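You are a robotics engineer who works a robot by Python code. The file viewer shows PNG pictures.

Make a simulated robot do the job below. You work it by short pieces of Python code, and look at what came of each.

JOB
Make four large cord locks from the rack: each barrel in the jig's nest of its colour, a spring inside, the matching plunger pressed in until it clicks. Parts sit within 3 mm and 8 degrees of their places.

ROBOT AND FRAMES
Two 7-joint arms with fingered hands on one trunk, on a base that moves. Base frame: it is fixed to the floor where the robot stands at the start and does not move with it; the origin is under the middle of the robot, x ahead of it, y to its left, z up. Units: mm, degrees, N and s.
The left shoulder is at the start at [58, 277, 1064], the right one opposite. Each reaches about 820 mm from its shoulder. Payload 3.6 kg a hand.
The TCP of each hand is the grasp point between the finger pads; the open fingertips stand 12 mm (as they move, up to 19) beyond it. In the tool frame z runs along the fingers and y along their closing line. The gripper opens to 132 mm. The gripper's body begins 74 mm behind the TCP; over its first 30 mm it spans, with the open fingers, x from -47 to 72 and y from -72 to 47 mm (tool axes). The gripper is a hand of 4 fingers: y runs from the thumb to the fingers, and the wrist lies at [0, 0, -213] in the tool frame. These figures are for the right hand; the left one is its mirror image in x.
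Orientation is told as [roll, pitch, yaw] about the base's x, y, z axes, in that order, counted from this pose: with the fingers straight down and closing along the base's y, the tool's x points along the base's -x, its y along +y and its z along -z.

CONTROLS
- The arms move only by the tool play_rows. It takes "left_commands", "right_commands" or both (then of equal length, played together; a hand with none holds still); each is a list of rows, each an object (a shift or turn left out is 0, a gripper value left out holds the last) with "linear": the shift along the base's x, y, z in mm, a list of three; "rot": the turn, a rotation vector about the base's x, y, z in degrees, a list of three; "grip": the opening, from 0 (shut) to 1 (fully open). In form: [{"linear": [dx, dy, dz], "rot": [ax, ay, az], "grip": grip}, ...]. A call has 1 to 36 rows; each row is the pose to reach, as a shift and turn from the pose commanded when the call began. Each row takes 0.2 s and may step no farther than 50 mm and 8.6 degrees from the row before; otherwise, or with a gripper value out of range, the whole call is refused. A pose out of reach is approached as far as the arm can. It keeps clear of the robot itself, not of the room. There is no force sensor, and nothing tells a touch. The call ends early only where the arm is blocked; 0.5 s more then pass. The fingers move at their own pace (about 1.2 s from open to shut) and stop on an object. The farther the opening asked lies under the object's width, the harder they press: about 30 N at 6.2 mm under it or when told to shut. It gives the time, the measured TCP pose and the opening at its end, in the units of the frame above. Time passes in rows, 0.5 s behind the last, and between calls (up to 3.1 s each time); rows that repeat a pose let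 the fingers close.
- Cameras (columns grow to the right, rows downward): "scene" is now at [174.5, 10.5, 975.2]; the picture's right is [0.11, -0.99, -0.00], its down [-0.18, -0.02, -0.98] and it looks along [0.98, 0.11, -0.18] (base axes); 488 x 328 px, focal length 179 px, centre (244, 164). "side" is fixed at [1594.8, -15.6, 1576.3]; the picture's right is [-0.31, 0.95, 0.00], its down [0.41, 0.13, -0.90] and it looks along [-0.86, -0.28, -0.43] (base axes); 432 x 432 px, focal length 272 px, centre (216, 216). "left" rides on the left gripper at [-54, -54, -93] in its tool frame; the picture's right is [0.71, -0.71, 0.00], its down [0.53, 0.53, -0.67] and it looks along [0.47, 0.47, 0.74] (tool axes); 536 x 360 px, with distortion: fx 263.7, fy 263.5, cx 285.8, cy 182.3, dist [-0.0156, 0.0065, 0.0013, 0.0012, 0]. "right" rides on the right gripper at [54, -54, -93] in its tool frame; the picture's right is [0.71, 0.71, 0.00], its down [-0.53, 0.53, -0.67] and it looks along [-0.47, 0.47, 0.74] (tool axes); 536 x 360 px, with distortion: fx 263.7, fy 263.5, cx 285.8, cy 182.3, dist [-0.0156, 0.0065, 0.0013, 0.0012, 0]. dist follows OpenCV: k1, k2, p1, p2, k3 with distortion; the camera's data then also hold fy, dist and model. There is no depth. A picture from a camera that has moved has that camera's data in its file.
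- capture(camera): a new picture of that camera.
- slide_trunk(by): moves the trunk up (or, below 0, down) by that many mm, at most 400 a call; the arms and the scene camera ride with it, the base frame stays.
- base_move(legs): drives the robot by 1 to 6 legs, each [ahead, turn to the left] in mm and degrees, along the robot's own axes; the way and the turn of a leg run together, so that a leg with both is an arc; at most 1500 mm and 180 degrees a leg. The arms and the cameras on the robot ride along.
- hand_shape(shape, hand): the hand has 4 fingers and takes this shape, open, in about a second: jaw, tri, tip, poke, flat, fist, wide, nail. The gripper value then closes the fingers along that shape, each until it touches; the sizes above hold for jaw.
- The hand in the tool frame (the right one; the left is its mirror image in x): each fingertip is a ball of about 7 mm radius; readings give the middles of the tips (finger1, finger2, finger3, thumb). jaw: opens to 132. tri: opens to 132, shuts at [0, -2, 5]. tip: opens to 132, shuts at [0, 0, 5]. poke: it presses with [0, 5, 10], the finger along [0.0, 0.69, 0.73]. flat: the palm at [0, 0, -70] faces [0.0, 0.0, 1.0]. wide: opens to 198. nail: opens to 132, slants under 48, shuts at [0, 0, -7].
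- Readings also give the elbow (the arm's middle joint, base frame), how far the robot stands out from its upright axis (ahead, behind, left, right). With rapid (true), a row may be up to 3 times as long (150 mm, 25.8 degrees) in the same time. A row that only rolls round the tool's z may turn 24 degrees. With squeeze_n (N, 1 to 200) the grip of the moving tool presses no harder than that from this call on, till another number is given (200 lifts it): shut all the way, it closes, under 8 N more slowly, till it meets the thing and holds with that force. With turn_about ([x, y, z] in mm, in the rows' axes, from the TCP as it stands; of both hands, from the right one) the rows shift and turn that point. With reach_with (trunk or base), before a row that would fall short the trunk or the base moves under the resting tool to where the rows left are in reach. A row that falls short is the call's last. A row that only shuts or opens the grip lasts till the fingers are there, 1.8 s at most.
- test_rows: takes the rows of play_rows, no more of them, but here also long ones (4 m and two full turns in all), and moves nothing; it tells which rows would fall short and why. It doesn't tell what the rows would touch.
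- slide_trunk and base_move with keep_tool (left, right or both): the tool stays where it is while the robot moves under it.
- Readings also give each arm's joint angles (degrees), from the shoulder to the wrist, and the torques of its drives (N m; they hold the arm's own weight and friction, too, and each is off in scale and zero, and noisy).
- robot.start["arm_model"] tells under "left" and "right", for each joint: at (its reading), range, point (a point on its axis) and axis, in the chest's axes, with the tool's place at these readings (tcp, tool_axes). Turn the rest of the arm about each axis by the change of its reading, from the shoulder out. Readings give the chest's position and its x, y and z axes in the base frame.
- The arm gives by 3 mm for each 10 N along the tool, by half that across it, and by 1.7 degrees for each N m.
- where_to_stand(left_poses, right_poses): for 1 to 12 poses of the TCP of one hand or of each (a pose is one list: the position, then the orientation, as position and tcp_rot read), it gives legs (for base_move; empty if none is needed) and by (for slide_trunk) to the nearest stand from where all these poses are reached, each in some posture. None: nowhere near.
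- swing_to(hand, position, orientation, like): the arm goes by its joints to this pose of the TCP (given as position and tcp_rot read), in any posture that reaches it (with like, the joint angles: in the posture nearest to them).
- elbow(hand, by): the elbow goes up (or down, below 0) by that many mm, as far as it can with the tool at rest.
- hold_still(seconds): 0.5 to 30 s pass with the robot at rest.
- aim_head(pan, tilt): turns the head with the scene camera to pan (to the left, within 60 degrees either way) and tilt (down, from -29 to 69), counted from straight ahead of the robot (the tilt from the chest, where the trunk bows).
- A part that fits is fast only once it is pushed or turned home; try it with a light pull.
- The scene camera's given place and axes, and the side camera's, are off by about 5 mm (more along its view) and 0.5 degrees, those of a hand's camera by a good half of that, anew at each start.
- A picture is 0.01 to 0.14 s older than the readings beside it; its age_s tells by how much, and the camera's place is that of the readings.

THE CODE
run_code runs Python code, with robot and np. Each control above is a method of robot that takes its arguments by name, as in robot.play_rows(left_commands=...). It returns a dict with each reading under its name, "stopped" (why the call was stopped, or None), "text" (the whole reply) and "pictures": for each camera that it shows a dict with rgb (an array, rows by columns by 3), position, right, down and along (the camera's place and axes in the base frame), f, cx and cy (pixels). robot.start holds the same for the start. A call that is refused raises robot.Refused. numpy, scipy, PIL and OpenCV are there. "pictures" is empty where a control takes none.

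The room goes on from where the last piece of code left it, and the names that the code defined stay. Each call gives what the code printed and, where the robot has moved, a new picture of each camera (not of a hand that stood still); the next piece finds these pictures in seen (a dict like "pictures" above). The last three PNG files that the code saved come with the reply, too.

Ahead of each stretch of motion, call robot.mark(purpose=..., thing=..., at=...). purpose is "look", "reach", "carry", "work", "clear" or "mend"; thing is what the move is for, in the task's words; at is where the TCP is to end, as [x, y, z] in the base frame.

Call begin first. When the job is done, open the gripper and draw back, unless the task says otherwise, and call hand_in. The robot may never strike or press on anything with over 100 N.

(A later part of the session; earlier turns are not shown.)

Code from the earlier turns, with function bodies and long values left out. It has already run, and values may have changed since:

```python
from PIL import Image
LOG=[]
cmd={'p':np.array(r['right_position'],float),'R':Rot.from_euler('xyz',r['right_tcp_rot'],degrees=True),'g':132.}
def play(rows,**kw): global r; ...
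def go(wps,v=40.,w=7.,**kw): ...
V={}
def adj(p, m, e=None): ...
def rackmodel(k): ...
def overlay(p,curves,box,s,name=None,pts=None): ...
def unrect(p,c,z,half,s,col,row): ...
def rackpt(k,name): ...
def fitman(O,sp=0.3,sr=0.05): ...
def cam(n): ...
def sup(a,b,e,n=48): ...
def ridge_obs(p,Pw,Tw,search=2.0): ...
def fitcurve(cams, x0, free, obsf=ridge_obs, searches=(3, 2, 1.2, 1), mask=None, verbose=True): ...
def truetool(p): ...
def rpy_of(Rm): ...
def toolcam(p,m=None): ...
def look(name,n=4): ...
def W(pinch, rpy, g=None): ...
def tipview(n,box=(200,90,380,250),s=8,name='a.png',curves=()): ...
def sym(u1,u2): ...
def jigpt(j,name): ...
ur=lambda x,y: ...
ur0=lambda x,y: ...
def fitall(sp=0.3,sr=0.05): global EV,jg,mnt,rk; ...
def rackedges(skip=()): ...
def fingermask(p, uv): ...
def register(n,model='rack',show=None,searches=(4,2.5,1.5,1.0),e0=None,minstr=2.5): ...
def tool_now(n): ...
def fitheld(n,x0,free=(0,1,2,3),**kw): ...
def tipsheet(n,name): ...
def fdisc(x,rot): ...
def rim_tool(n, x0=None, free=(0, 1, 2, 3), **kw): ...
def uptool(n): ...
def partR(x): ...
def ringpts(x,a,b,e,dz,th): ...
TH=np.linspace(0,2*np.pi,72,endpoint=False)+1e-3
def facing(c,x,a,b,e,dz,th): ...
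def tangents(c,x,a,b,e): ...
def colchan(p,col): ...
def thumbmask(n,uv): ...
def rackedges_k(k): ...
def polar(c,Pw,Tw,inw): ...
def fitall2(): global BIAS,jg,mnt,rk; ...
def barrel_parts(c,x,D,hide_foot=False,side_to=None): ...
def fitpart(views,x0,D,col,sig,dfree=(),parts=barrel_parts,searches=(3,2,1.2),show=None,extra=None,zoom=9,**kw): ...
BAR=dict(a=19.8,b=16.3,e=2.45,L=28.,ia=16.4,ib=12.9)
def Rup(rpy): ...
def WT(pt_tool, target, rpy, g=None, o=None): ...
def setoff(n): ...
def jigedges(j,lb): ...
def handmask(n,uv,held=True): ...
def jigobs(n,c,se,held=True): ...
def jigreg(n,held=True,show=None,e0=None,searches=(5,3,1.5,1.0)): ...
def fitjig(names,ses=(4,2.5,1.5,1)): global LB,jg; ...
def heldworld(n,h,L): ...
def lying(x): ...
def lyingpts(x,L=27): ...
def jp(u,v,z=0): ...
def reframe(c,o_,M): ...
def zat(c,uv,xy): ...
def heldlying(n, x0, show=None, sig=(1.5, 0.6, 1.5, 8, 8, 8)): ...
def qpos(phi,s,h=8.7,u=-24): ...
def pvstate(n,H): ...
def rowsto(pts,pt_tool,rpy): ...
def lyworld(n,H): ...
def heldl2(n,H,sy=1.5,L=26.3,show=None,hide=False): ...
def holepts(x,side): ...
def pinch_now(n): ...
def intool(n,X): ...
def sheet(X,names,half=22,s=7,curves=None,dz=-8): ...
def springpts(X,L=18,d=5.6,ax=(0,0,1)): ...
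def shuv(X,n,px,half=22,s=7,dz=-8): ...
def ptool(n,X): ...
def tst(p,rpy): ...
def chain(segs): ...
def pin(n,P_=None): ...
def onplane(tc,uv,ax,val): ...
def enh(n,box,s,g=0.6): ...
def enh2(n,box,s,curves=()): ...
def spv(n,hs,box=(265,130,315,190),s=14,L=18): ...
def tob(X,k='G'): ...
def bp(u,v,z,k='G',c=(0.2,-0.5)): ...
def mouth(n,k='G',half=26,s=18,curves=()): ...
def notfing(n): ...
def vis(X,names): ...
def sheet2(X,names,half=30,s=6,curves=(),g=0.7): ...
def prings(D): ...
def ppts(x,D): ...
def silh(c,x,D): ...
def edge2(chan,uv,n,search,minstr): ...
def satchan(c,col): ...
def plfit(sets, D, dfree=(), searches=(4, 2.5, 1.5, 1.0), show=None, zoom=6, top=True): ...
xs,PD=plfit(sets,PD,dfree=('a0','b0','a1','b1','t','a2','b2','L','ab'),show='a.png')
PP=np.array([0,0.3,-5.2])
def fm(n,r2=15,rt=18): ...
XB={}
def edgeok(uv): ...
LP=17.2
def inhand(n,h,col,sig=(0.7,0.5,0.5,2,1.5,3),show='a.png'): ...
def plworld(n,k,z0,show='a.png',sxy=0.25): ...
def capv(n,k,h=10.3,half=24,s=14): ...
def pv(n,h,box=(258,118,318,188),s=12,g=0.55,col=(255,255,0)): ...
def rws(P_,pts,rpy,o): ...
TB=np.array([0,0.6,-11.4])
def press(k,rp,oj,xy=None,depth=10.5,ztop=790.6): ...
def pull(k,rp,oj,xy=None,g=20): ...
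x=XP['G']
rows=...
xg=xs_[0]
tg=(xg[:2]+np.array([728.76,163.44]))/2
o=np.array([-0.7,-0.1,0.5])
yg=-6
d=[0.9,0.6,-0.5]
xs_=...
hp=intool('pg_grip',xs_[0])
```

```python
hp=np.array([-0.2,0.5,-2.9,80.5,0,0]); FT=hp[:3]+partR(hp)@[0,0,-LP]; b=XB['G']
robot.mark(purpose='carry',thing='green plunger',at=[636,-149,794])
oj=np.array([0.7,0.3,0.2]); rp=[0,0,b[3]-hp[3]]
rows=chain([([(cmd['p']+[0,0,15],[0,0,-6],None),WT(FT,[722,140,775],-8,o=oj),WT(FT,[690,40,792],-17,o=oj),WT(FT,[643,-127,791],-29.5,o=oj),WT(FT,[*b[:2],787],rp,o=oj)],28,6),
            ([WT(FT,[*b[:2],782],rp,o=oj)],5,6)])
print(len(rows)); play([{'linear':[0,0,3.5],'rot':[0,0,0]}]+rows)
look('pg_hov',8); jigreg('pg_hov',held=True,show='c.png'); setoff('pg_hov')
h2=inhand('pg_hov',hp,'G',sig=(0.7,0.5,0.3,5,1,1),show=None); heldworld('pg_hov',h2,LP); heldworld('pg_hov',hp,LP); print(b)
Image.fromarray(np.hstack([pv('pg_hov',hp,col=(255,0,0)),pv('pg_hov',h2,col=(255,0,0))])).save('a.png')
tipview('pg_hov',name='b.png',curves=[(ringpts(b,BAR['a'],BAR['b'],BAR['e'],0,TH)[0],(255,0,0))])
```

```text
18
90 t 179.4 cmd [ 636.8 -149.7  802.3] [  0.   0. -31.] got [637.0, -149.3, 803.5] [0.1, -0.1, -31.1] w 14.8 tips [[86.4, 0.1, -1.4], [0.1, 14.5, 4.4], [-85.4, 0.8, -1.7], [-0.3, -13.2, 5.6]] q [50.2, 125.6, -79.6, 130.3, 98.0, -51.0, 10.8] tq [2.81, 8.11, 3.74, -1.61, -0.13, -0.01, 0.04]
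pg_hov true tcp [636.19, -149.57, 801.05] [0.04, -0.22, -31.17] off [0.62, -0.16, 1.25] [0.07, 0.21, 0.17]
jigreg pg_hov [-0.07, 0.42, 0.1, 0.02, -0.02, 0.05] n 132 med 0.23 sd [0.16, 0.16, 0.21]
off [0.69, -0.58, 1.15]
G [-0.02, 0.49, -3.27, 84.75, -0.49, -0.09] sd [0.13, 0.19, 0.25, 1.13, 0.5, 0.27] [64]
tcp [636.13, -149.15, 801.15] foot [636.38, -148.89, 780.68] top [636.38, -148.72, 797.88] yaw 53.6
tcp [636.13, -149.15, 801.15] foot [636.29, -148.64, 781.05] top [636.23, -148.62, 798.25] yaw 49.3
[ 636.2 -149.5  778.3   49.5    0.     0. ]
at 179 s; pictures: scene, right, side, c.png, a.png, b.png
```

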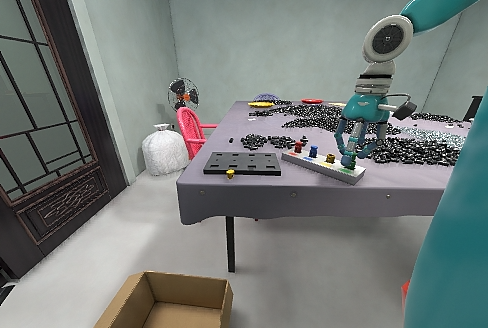

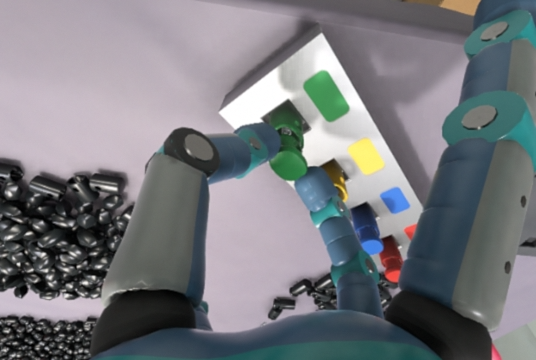

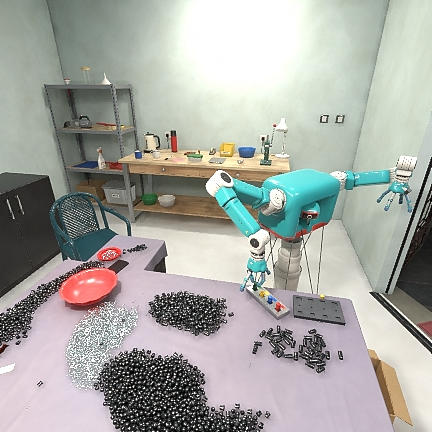

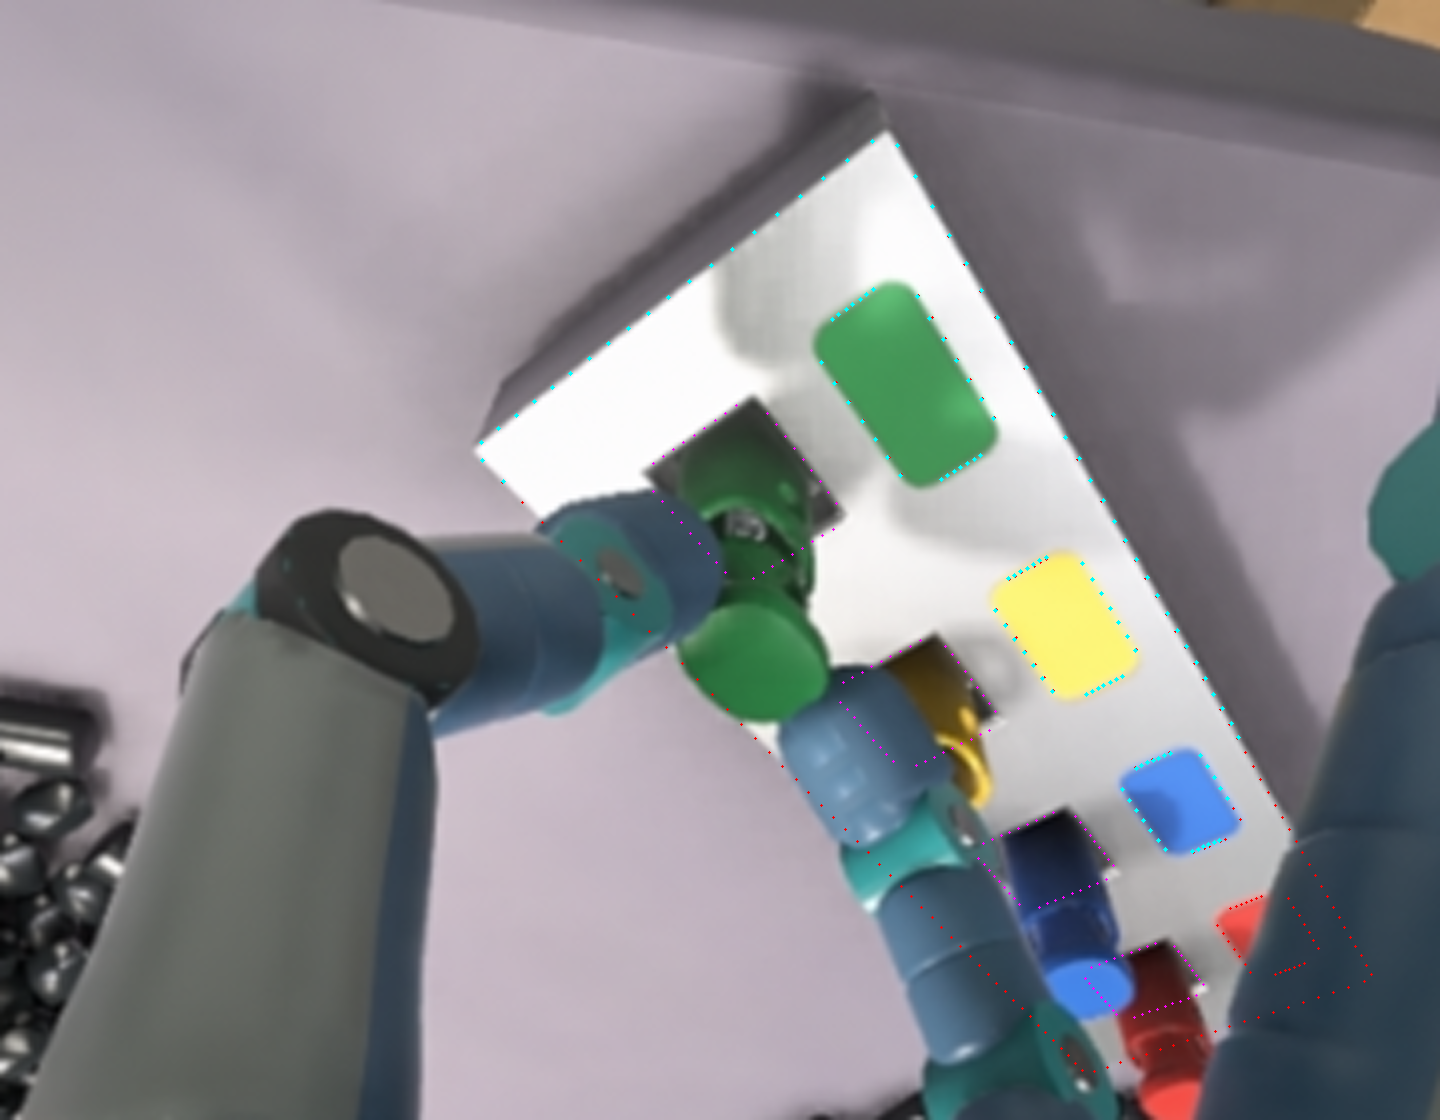

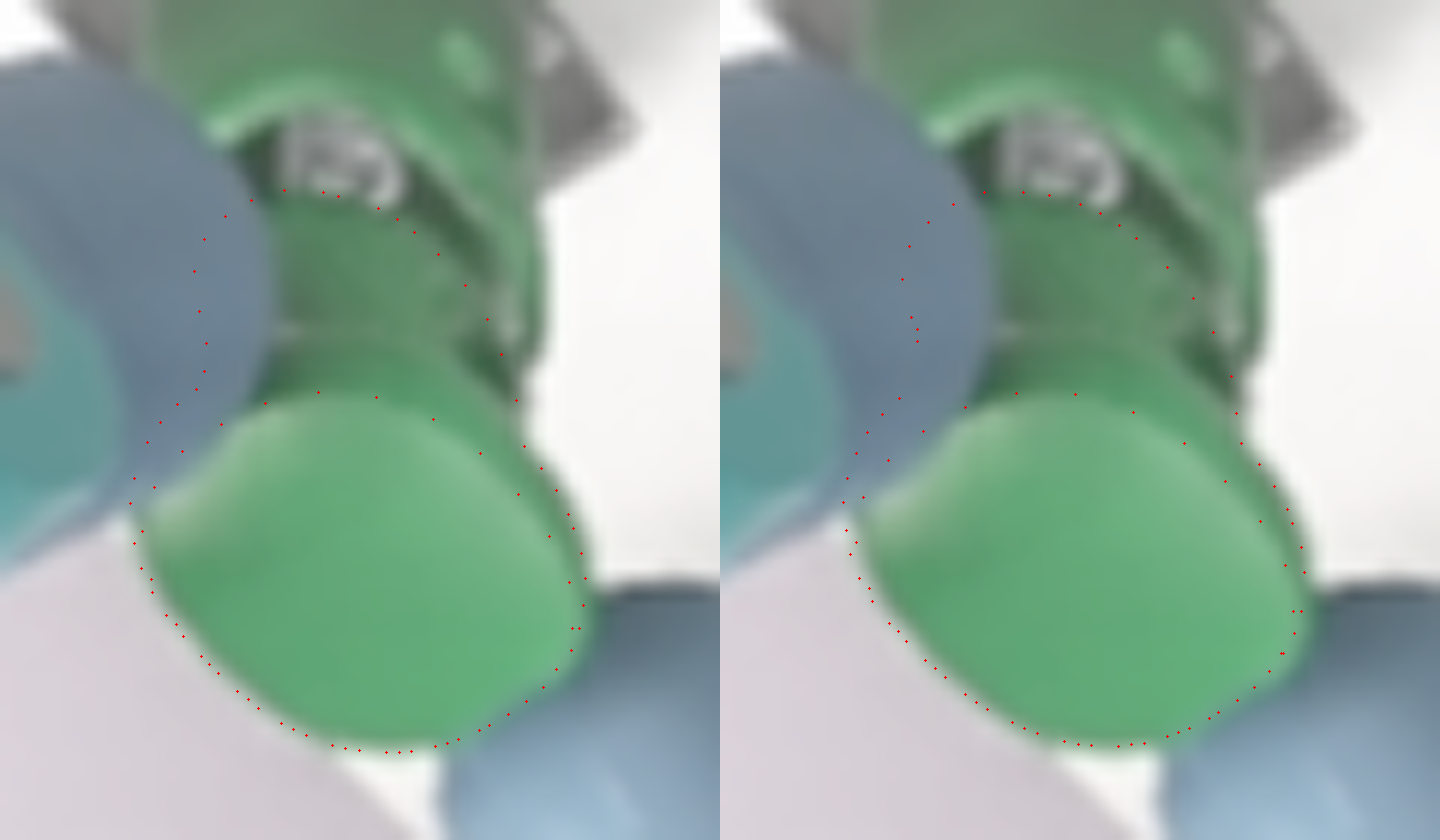

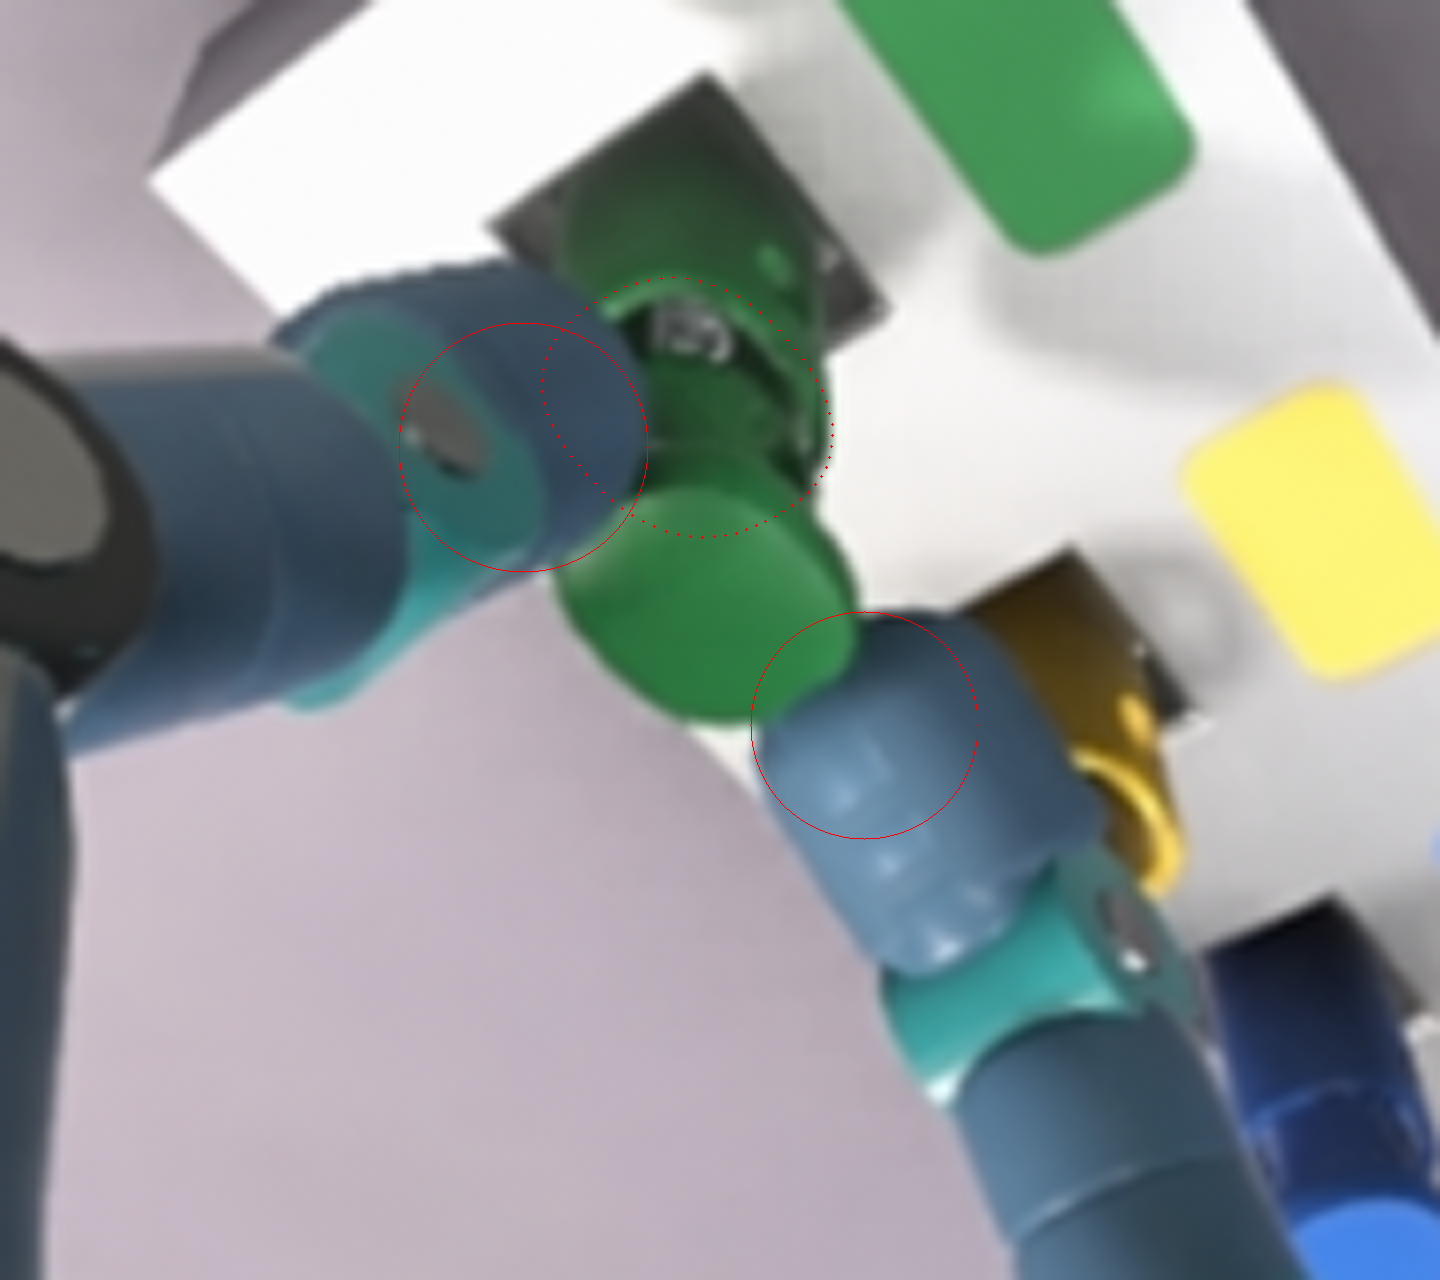

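```python
hp=np.array([-0.1,0.5,-3.1,82,-0.2,0]); FT=hp[:3]+partR(hp)@[0,0,-LP]; rp=[0,0,-32]
oj=np.array([0.7,0.0,1.0])
play(rws(FT,[[*b[:2],z] for z in (780.2,779.2,778.1,777.0)],rp,oj))
look('pg_in1',8); jigreg('pg_in1',held=True); setoff('pg_in1'); heldworld('pg_in1',hp,LP)
Image.fromarray(np.hstack([pv('pg_in1',hp,col=(255,0,0))])).save('a.png')
```

```text
91 t 180.4 cmd [ 636.8 -149.9  798.3] [  0.   0. -32.] got [637.0, -150.2, 799.6] [-0.1, -0.2, -32.0] w 14.8 tips [[86.4, 0.1, -1.4], [0.1, 14.5, 4.4], [-85.4, 0.8, -1.7], [-0.3, -13.2, 5.6]] q [49.8, 125.3, -79.9, 130.0, 97.5, -50.4, 11.7] tq [3.07, 8.2, 3.6, -1.74, -0.1, -0.06, 0.02]
pg_in1 true tcp [636.52, -151.21, 799.11] [0.07, -0.26, -31.97] off [0.23, 1.28, -0.81] [0.07, 0.26, -0.03]
jigreg pg_in1 [0.13, 0.92, -1.74, 0.0, 0.01, 0.04] n 122 med 0.23 sd [0.15, 0.15, 0.22]
off [0.1, 0.36, 0.92]
tcp [636.65, -150.28, 797.38] foot [636.89, -149.88, 777.08] top [636.85, -149.81, 794.28] yaw 50.0
at 180 s; pictures: scene, right, side, a.png
```

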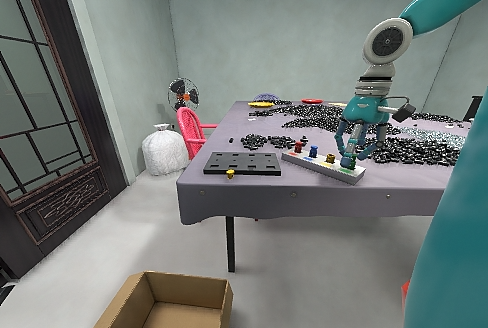

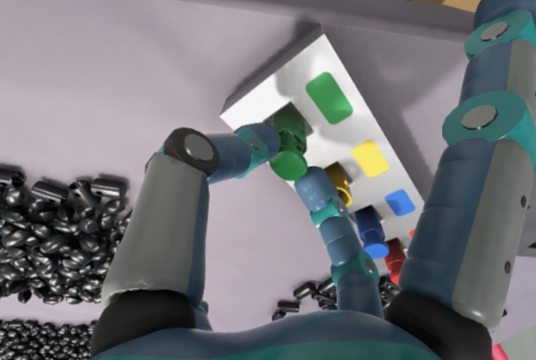

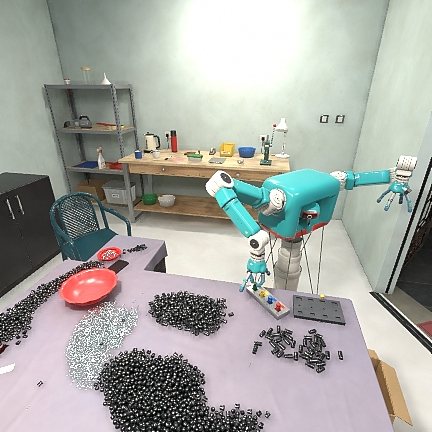

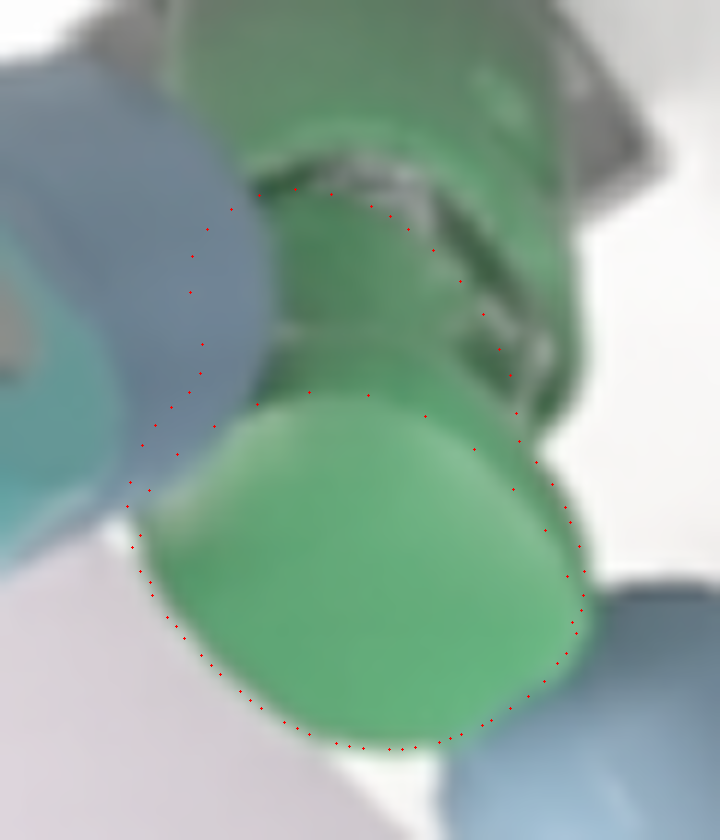

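```python
play([{'linear':[-0.5,0.25,-0.4]},{'linear':[-0.55,0.3,-1.5]},{'linear':[-0.55,0.3,-2.6]},{'linear':[-0.55,0.3,-3.4]},{'linear':[-0.55,0.3,-3.4],'grip':23/132}])
look('pg_rel',8); jigreg('pg_rel',held=True); setoff('pg_rel'); print(pin('pg_rel',PP))
xr=plworld('pg_rel','G',790.8,show='b.png',sxy=0.1)
Image.fromarray(np.hstack([capv('pg_rel','G',h=12,half=32,s=12)])).save('a.png')
```

```text
92 t 182.5 cmd [ 636.2 -149.6  794.9] [  0.   0. -32.] got [637.5, -149.6, 794.9] [-0.1, -0.2, -32.0] w 22.1 tips [[94.1, -0.7, -7.4], [-0.5, 18.3, 4.8], [-94.9, -0.2, -7.9], [0.0, -19.3, 5.3]] q [49.4, 124.7, -80.2, 130.0, 96.7, -49.8, 12.3] tq [3.71, 8.29, 3.85, -1.47, -0.08, -0.09, 0.0]
pg_rel true tcp [636.81, -150.97, 793.69] [-0.06, -0.27, -31.95] off [-0.61, 1.34, 1.21] [0.19, 0.19, -0.05]
jigreg pg_rel [-0.52, 0.77, -0.82, 0.02, 0.0, 0.01] n 114 med 0.19 sd [0.15, 0.15, 0.22]
off [-0.09, 0.58, 2.03]
[ 636.5 -150.   787.7]
G [636.29, -149.44, 790.47, 49.15, 0.33, 2.48] sd [0.09, 0.04, 0.14, 1.2, 0.59, 0.5] [84]
at 182 s; pictures: scene, right, side, b.png, a.png
```

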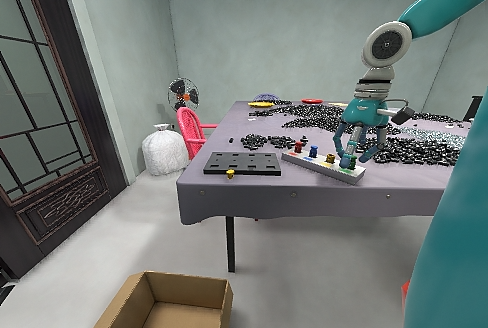

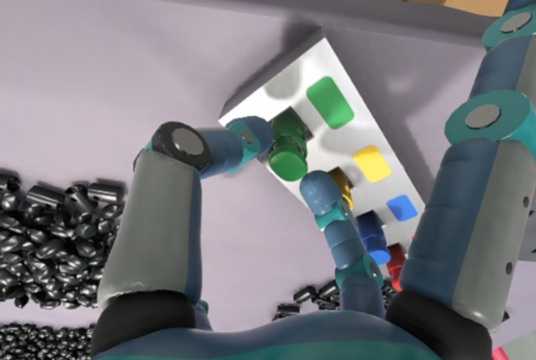

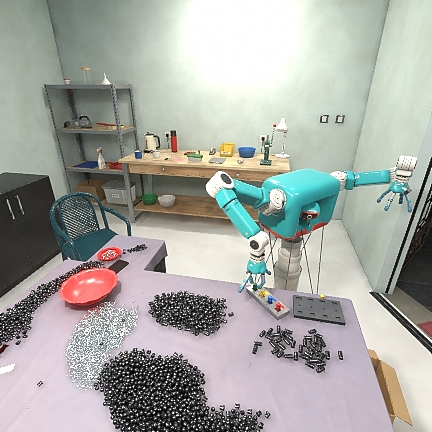

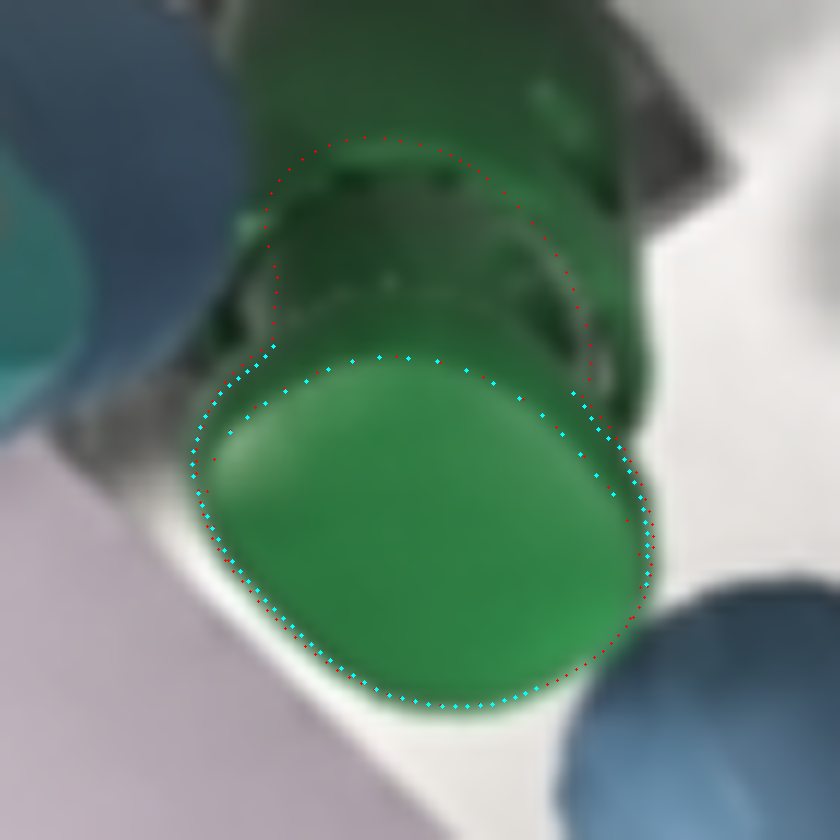

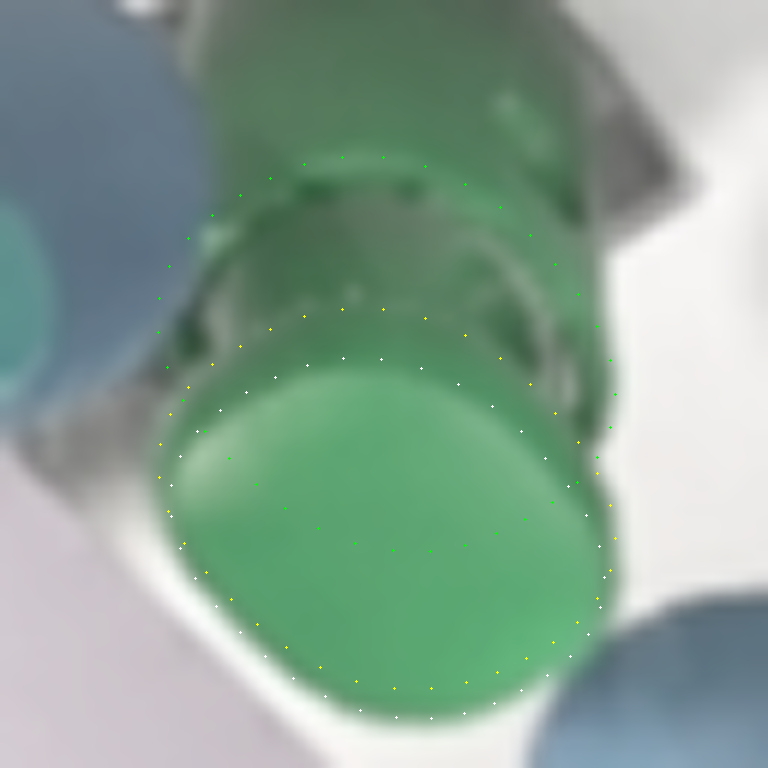

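```python
oj=np.array([0.2,0.2,1.3]); cg=np.array([636.2,-149.45])
press('G',rp,oj,xy=cg)
look('pg_p',6); jigreg('pg_p',held=True); setoff('pg_p'); print(pin('pg_p',TB))
Image.fromarray(np.hstack([capv('pg_p','G',h=12,half=32,s=12)])).save('a.png')
```

```text
93 t 185.9 cmd [ 636.1 -149.8  792.8] [  0.   0. -32.] got [635.9, -148.3, 801.5] [0.3, -0.4, -31.9] w 0.0 tips [[79.7, 0.4, 2.5], [0.3, 3.8, 4.9], [-75.5, -0.7, 4.0], [-0.1, -2.6, 3.7]] q [49.5, 125.6, -79.4, 130.3, 97.5, -50.2, 11.8] tq [-1.39, 3.79, -0.1, -0.23, -0.05, 0.16, -0.03]
pg_p true tcp [636.31, -148.95, 801.6] [0.37, -0.37, -31.94] off [-0.23, -0.81, -8.8] [-0.12, 0.51, -0.06]
jigreg pg_p [-0.51, -0.73, -1.39, -0.03, 0.0, 0.07] n 131 med 0.23 sd [0.15, 0.15, 0.21]
off [0.28, -0.08, -7.41]
[ 636.2 -149.1  788.8]
at 186 s; pictures: scene, right, side, a.png
```

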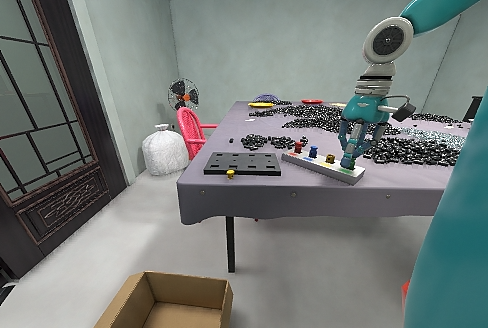

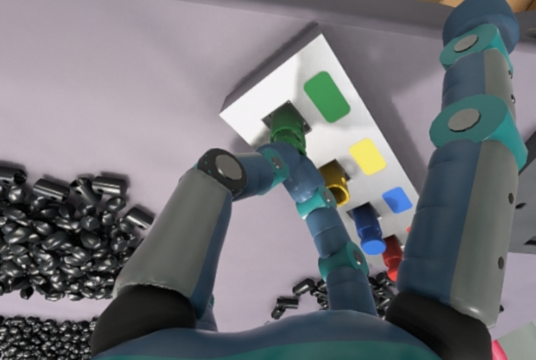

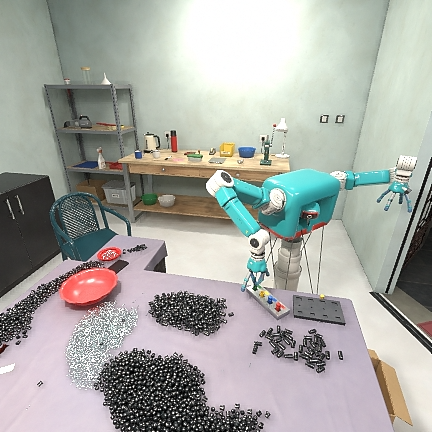

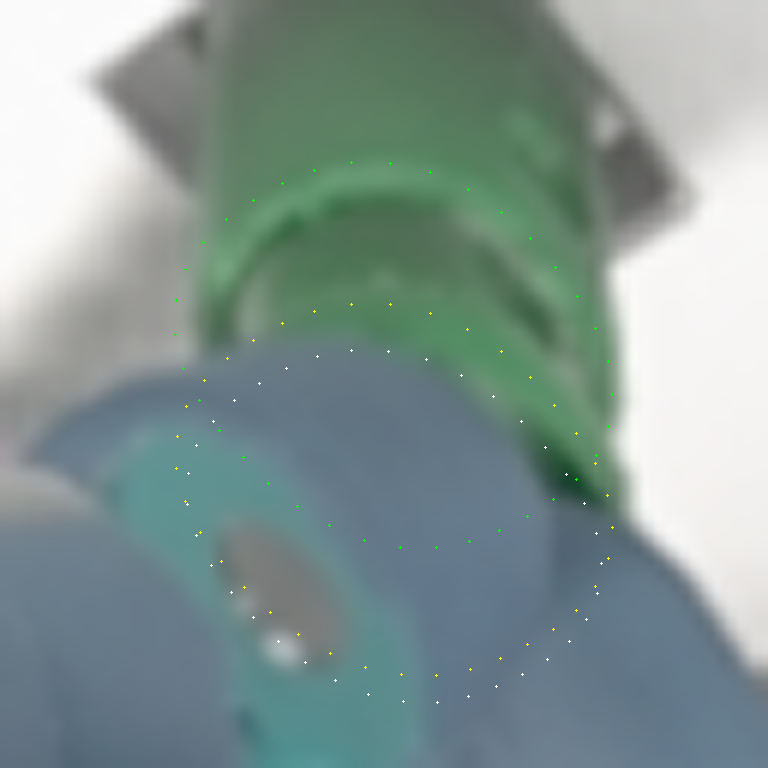

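```python
oj=np.array([0.5,0.0,0.8])
pull('G',rp,oj,xy=cg,g=23)
look('pg_t0',6); jigreg('pg_t0',held=True); setoff('pg_t0'); print(pin('pg_t0',PP))
xr=plworld('pg_t0','G',789.5,show='b.png',sxy=0.1)
d=np.r_[(xr[:2]-pin('pg_t0',PP)[:2])*0.5,(788.0-pin('pg_t0',PP)[2])*0.7]; print(d)
if np.abs(d).max()<1.6:
    play([{'linear':d.tolist()},{'linear':d.tolist(),'grip':0.0},{'linear':d.tolist(),'grip':0.0},{'linear':(d+[0,0,1.8]).tolist()},{'linear':(d+[0,0,3.5]).tolist()}],squeeze_n=3)
    look('pg_t1',8); jigreg('pg_t1',held=True); setoff('pg_t1'); print(pin('pg_t1',PP))
    Image.fromarray(np.hstack([capv('pg_t0','G',h=11,half=32,s=12),capv('pg_t1','G',h=11,half=32,s=12)])).save('a.png')
```

```text
94 t 188.3 cmd [ 636.5 -149.7  794.2] [  0.   0. -32.] got [636.9, -151.2, 796.4] [0.0, -0.2, -32.0] w 21.8 tips [[91.4, -0.7, -4.5], [-0.4, 17.5, 4.7], [-96.1, 0.3, -9.3], [-0.6, -17.7, 6.0]] q [48.8, 124.8, -79.6, 130.0, 96.9, -49.6, 12.2] tq [2.97, 8.41, 3.54, -1.11, -0.14, -0.04, 0.05]
pg_t0 true tcp [636.1, -150.01, 795.2] [0.03, -0.17, -32.07] off [0.44, 0.31, -1.0] [0.06, 0.17, 0.07]
jigreg pg_t0 [0.14, -0.19, -1.92, 0.01, -0.0, 0.06] n 115 med 0.2 sd [0.15, 0.15, 0.22]
off [0.3, 0.49, 0.92]
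[ 636.4 -149.9  788.1]
G [636.2, -149.09, 789.28, 46.71, 1.03, 3.08] sd [0.09, 0.04, 0.14, 1.14, 0.65, 0.48] [80]
[-0.1  0.4 -0.1]
95 t 190.0 cmd [ 636.4 -149.3  797.6] [  0.   0. -32.] got [635.9, -149.6, 797.6] [0.0, -0.2, -32.0] w 14.2 tips [[86.3, -0.2, -2.5], [0.2, 15.9, 4.4], [-86.8, 0.6, -1.3], [0.2, -13.5, 6.4]] q [49.0, 125.1, -79.3, 130.0, 97.4, -50.1, 11.9] tq [4.07, 9.01, 3.87, -1.6, -0.01, -0.1, -0.07]
pg_t1 true tcp [637.48, -149.01, 797.52] [0.01, -0.22, -31.86] off [-1.04, -0.26, 0.13] [0.11, 0.19, -0.14]
jigreg pg_t1 [-0.97, -0.79, -1.34, 0.02, 0.0, -0.03] n 121 med 0.2 sd [0.15, 0.15, 0.22]
off [-0.07, 0.52, 1.47]
[ 636.7 -149.6  791. ]
at 190 s; pictures: scene, right, side, b.png, a.png
```

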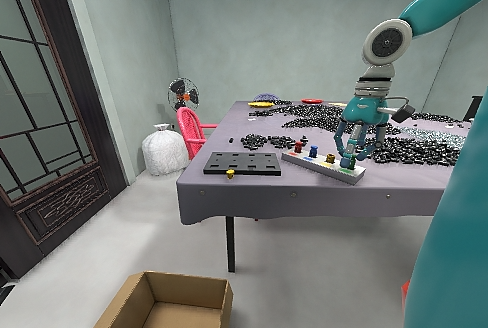

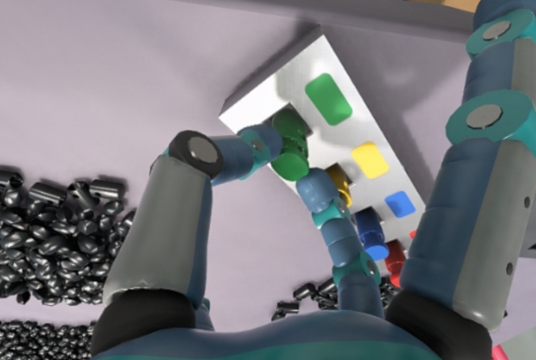

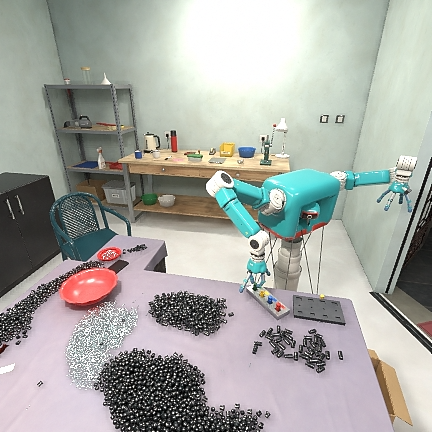

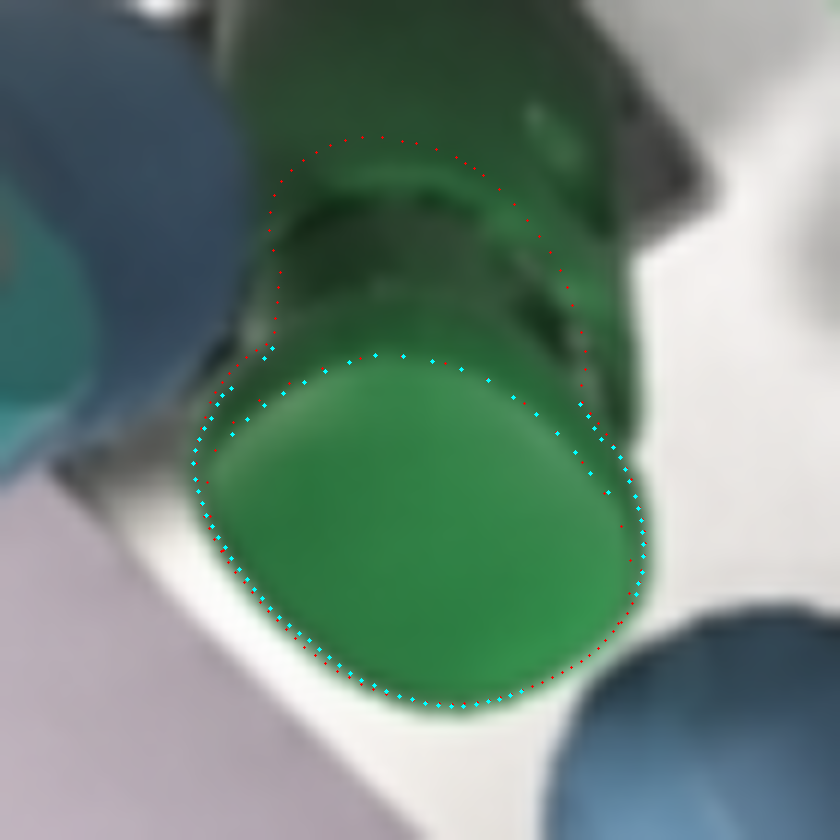

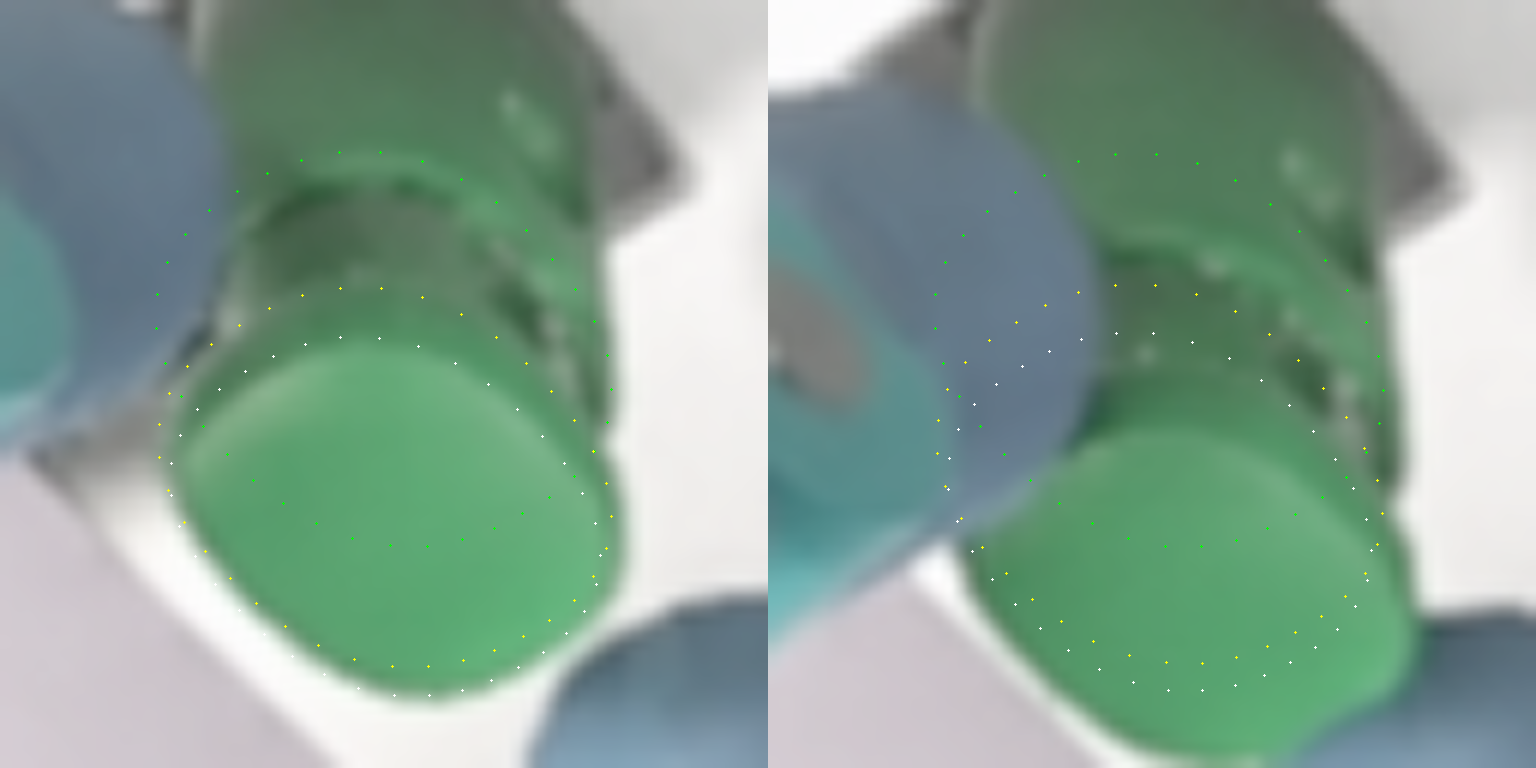

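```python
robot.mark(purpose='clear',thing='green cord lock',at=[637,-145,820])
play([{'linear':[-0.4,-0.5,-1.6]},{'linear':[-0.5,-0.7,-3.3]},{'linear':[-0.5,-0.7,-3.3],'grip':23/132}])
look('pg_done',6); jigreg('pg_done',held=True); xr=plworld('pg_done','G',789.4,show='b.png',sxy=0.1)
robot.mark(purpose='mend',thing='spring',at=[735,125,790])
go([(cmd['p']+[0,0,15],[0,0,-32],None),([660,-70,822],[0,0,-22],None),([722,95,805],[0,0,2],None),([733,126,795],[0,0,6],None)],v=32,w=6)
r=robot.hand_shape(shape='nail',hand='right'); LOG.append(r); cmd['g']=132.
print({k:r[k] for k in ('t','right_position','right_tcp_rot','right_gripper_width','right_fingertips','right_shape','stopped')})
look('n0',4)
```

```text
96 t 191.7 cmd [ 635.9 -150.   794.3] [  0.   0. -32.] got [635.3, -149.9, 795.8] [0.0, -0.2, -32.0] w 22.7 tips [[94.1, -0.3, -7.8], [0.2, 18.3, 4.9], [-95.1, -0.1, -7.8], [0.9, -18.8, 5.4]] q [48.7, 124.9, -79.5, 130.2, 96.8, -49.7, 12.4] tq [3.78, 8.95, 3.72, -1.52, -0.07, -0.11, -0.02]
pg_done true tcp [636.48, -150.06, 796.79] [0.04, -0.16, -32.04] off [-0.54, 0.09, -2.44] [0.06, 0.16, 0.04]
jigreg pg_done [-1.24, 0.24, -3.06, 0.01, 0.0, 0.06] n 117 med 0.19 sd [0.15, 0.15, 0.22]
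G [636.19, -149.29, 788.28, 50.96, 0.77, 2.08] sd [0.1, 0.05, 0.14, 1.21, 0.58, 0.49] [76]
97 t 194.6 cmd [733. 126. 795.] [0. 0. 6.] got [732.2, 126.2, 795.4] [-0.3, 0.1, 5.9] w 22.7 tips [[96.0, 0.0, -8.7], [0.2, 18.3, 4.9], [-96.1, -0.4, -9.5], [0.9, -18.8, 5.4]] q [66.8, 71.9, -66.0, 82.8, 90.2, -82.0, -17.8] tq [16.34, 8.16, 5.8, -0.15, -0.08, 0.04, -0.05]
{'t': 195.5, 'right_position': [732.0, 125.9, 795.3], 'right_tcp_rot': [-0.2, 0.1, 5.9], 'right_gripper_width': 125.0, 'right_fingertips': [[96.0, 0.0, -8.7], [-0.4, 70.4, 5.9], [-96.1, -0.4, -9.5], [0.2, -71.6, 6.1]], 'right_shape': 'nail', 'stopped': None}
n0 true tcp [732.84, 125.49, 794.76] [-0.24, 0.12, 6.06] off [0.16, 0.51, 0.24] [0.26, -0.1, -0.06]
at 196 s; pictures: scene, right, side, b.png
```

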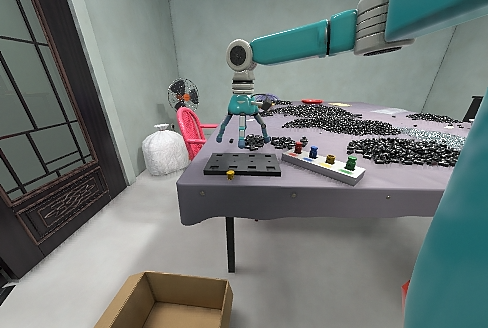

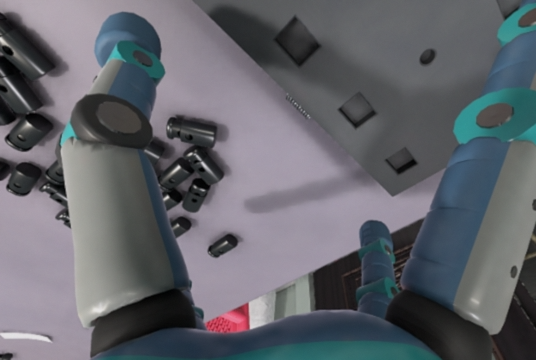

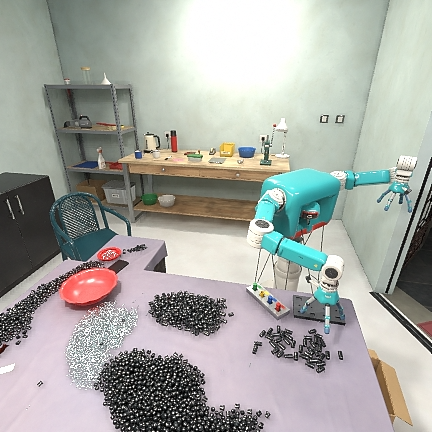

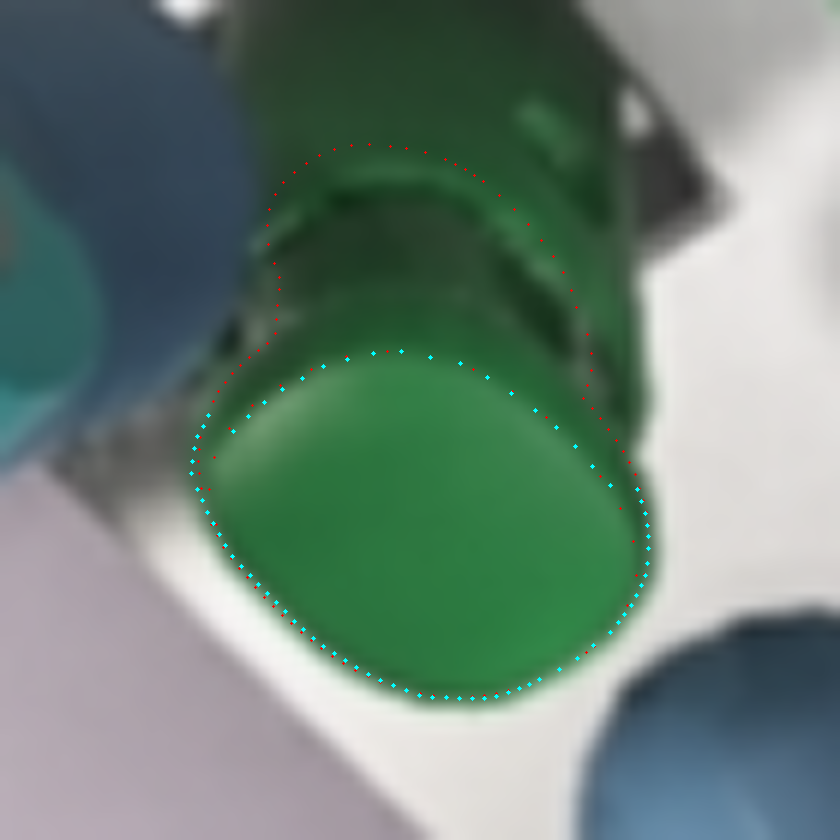

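```python
import time
from PIL import Image
Image.fromarray(V['n0']['rgb']).resize((1608,1080),Image.LANCZOS).save('n0.png')
```

```text
at 196 s; pictures: n0.png
```

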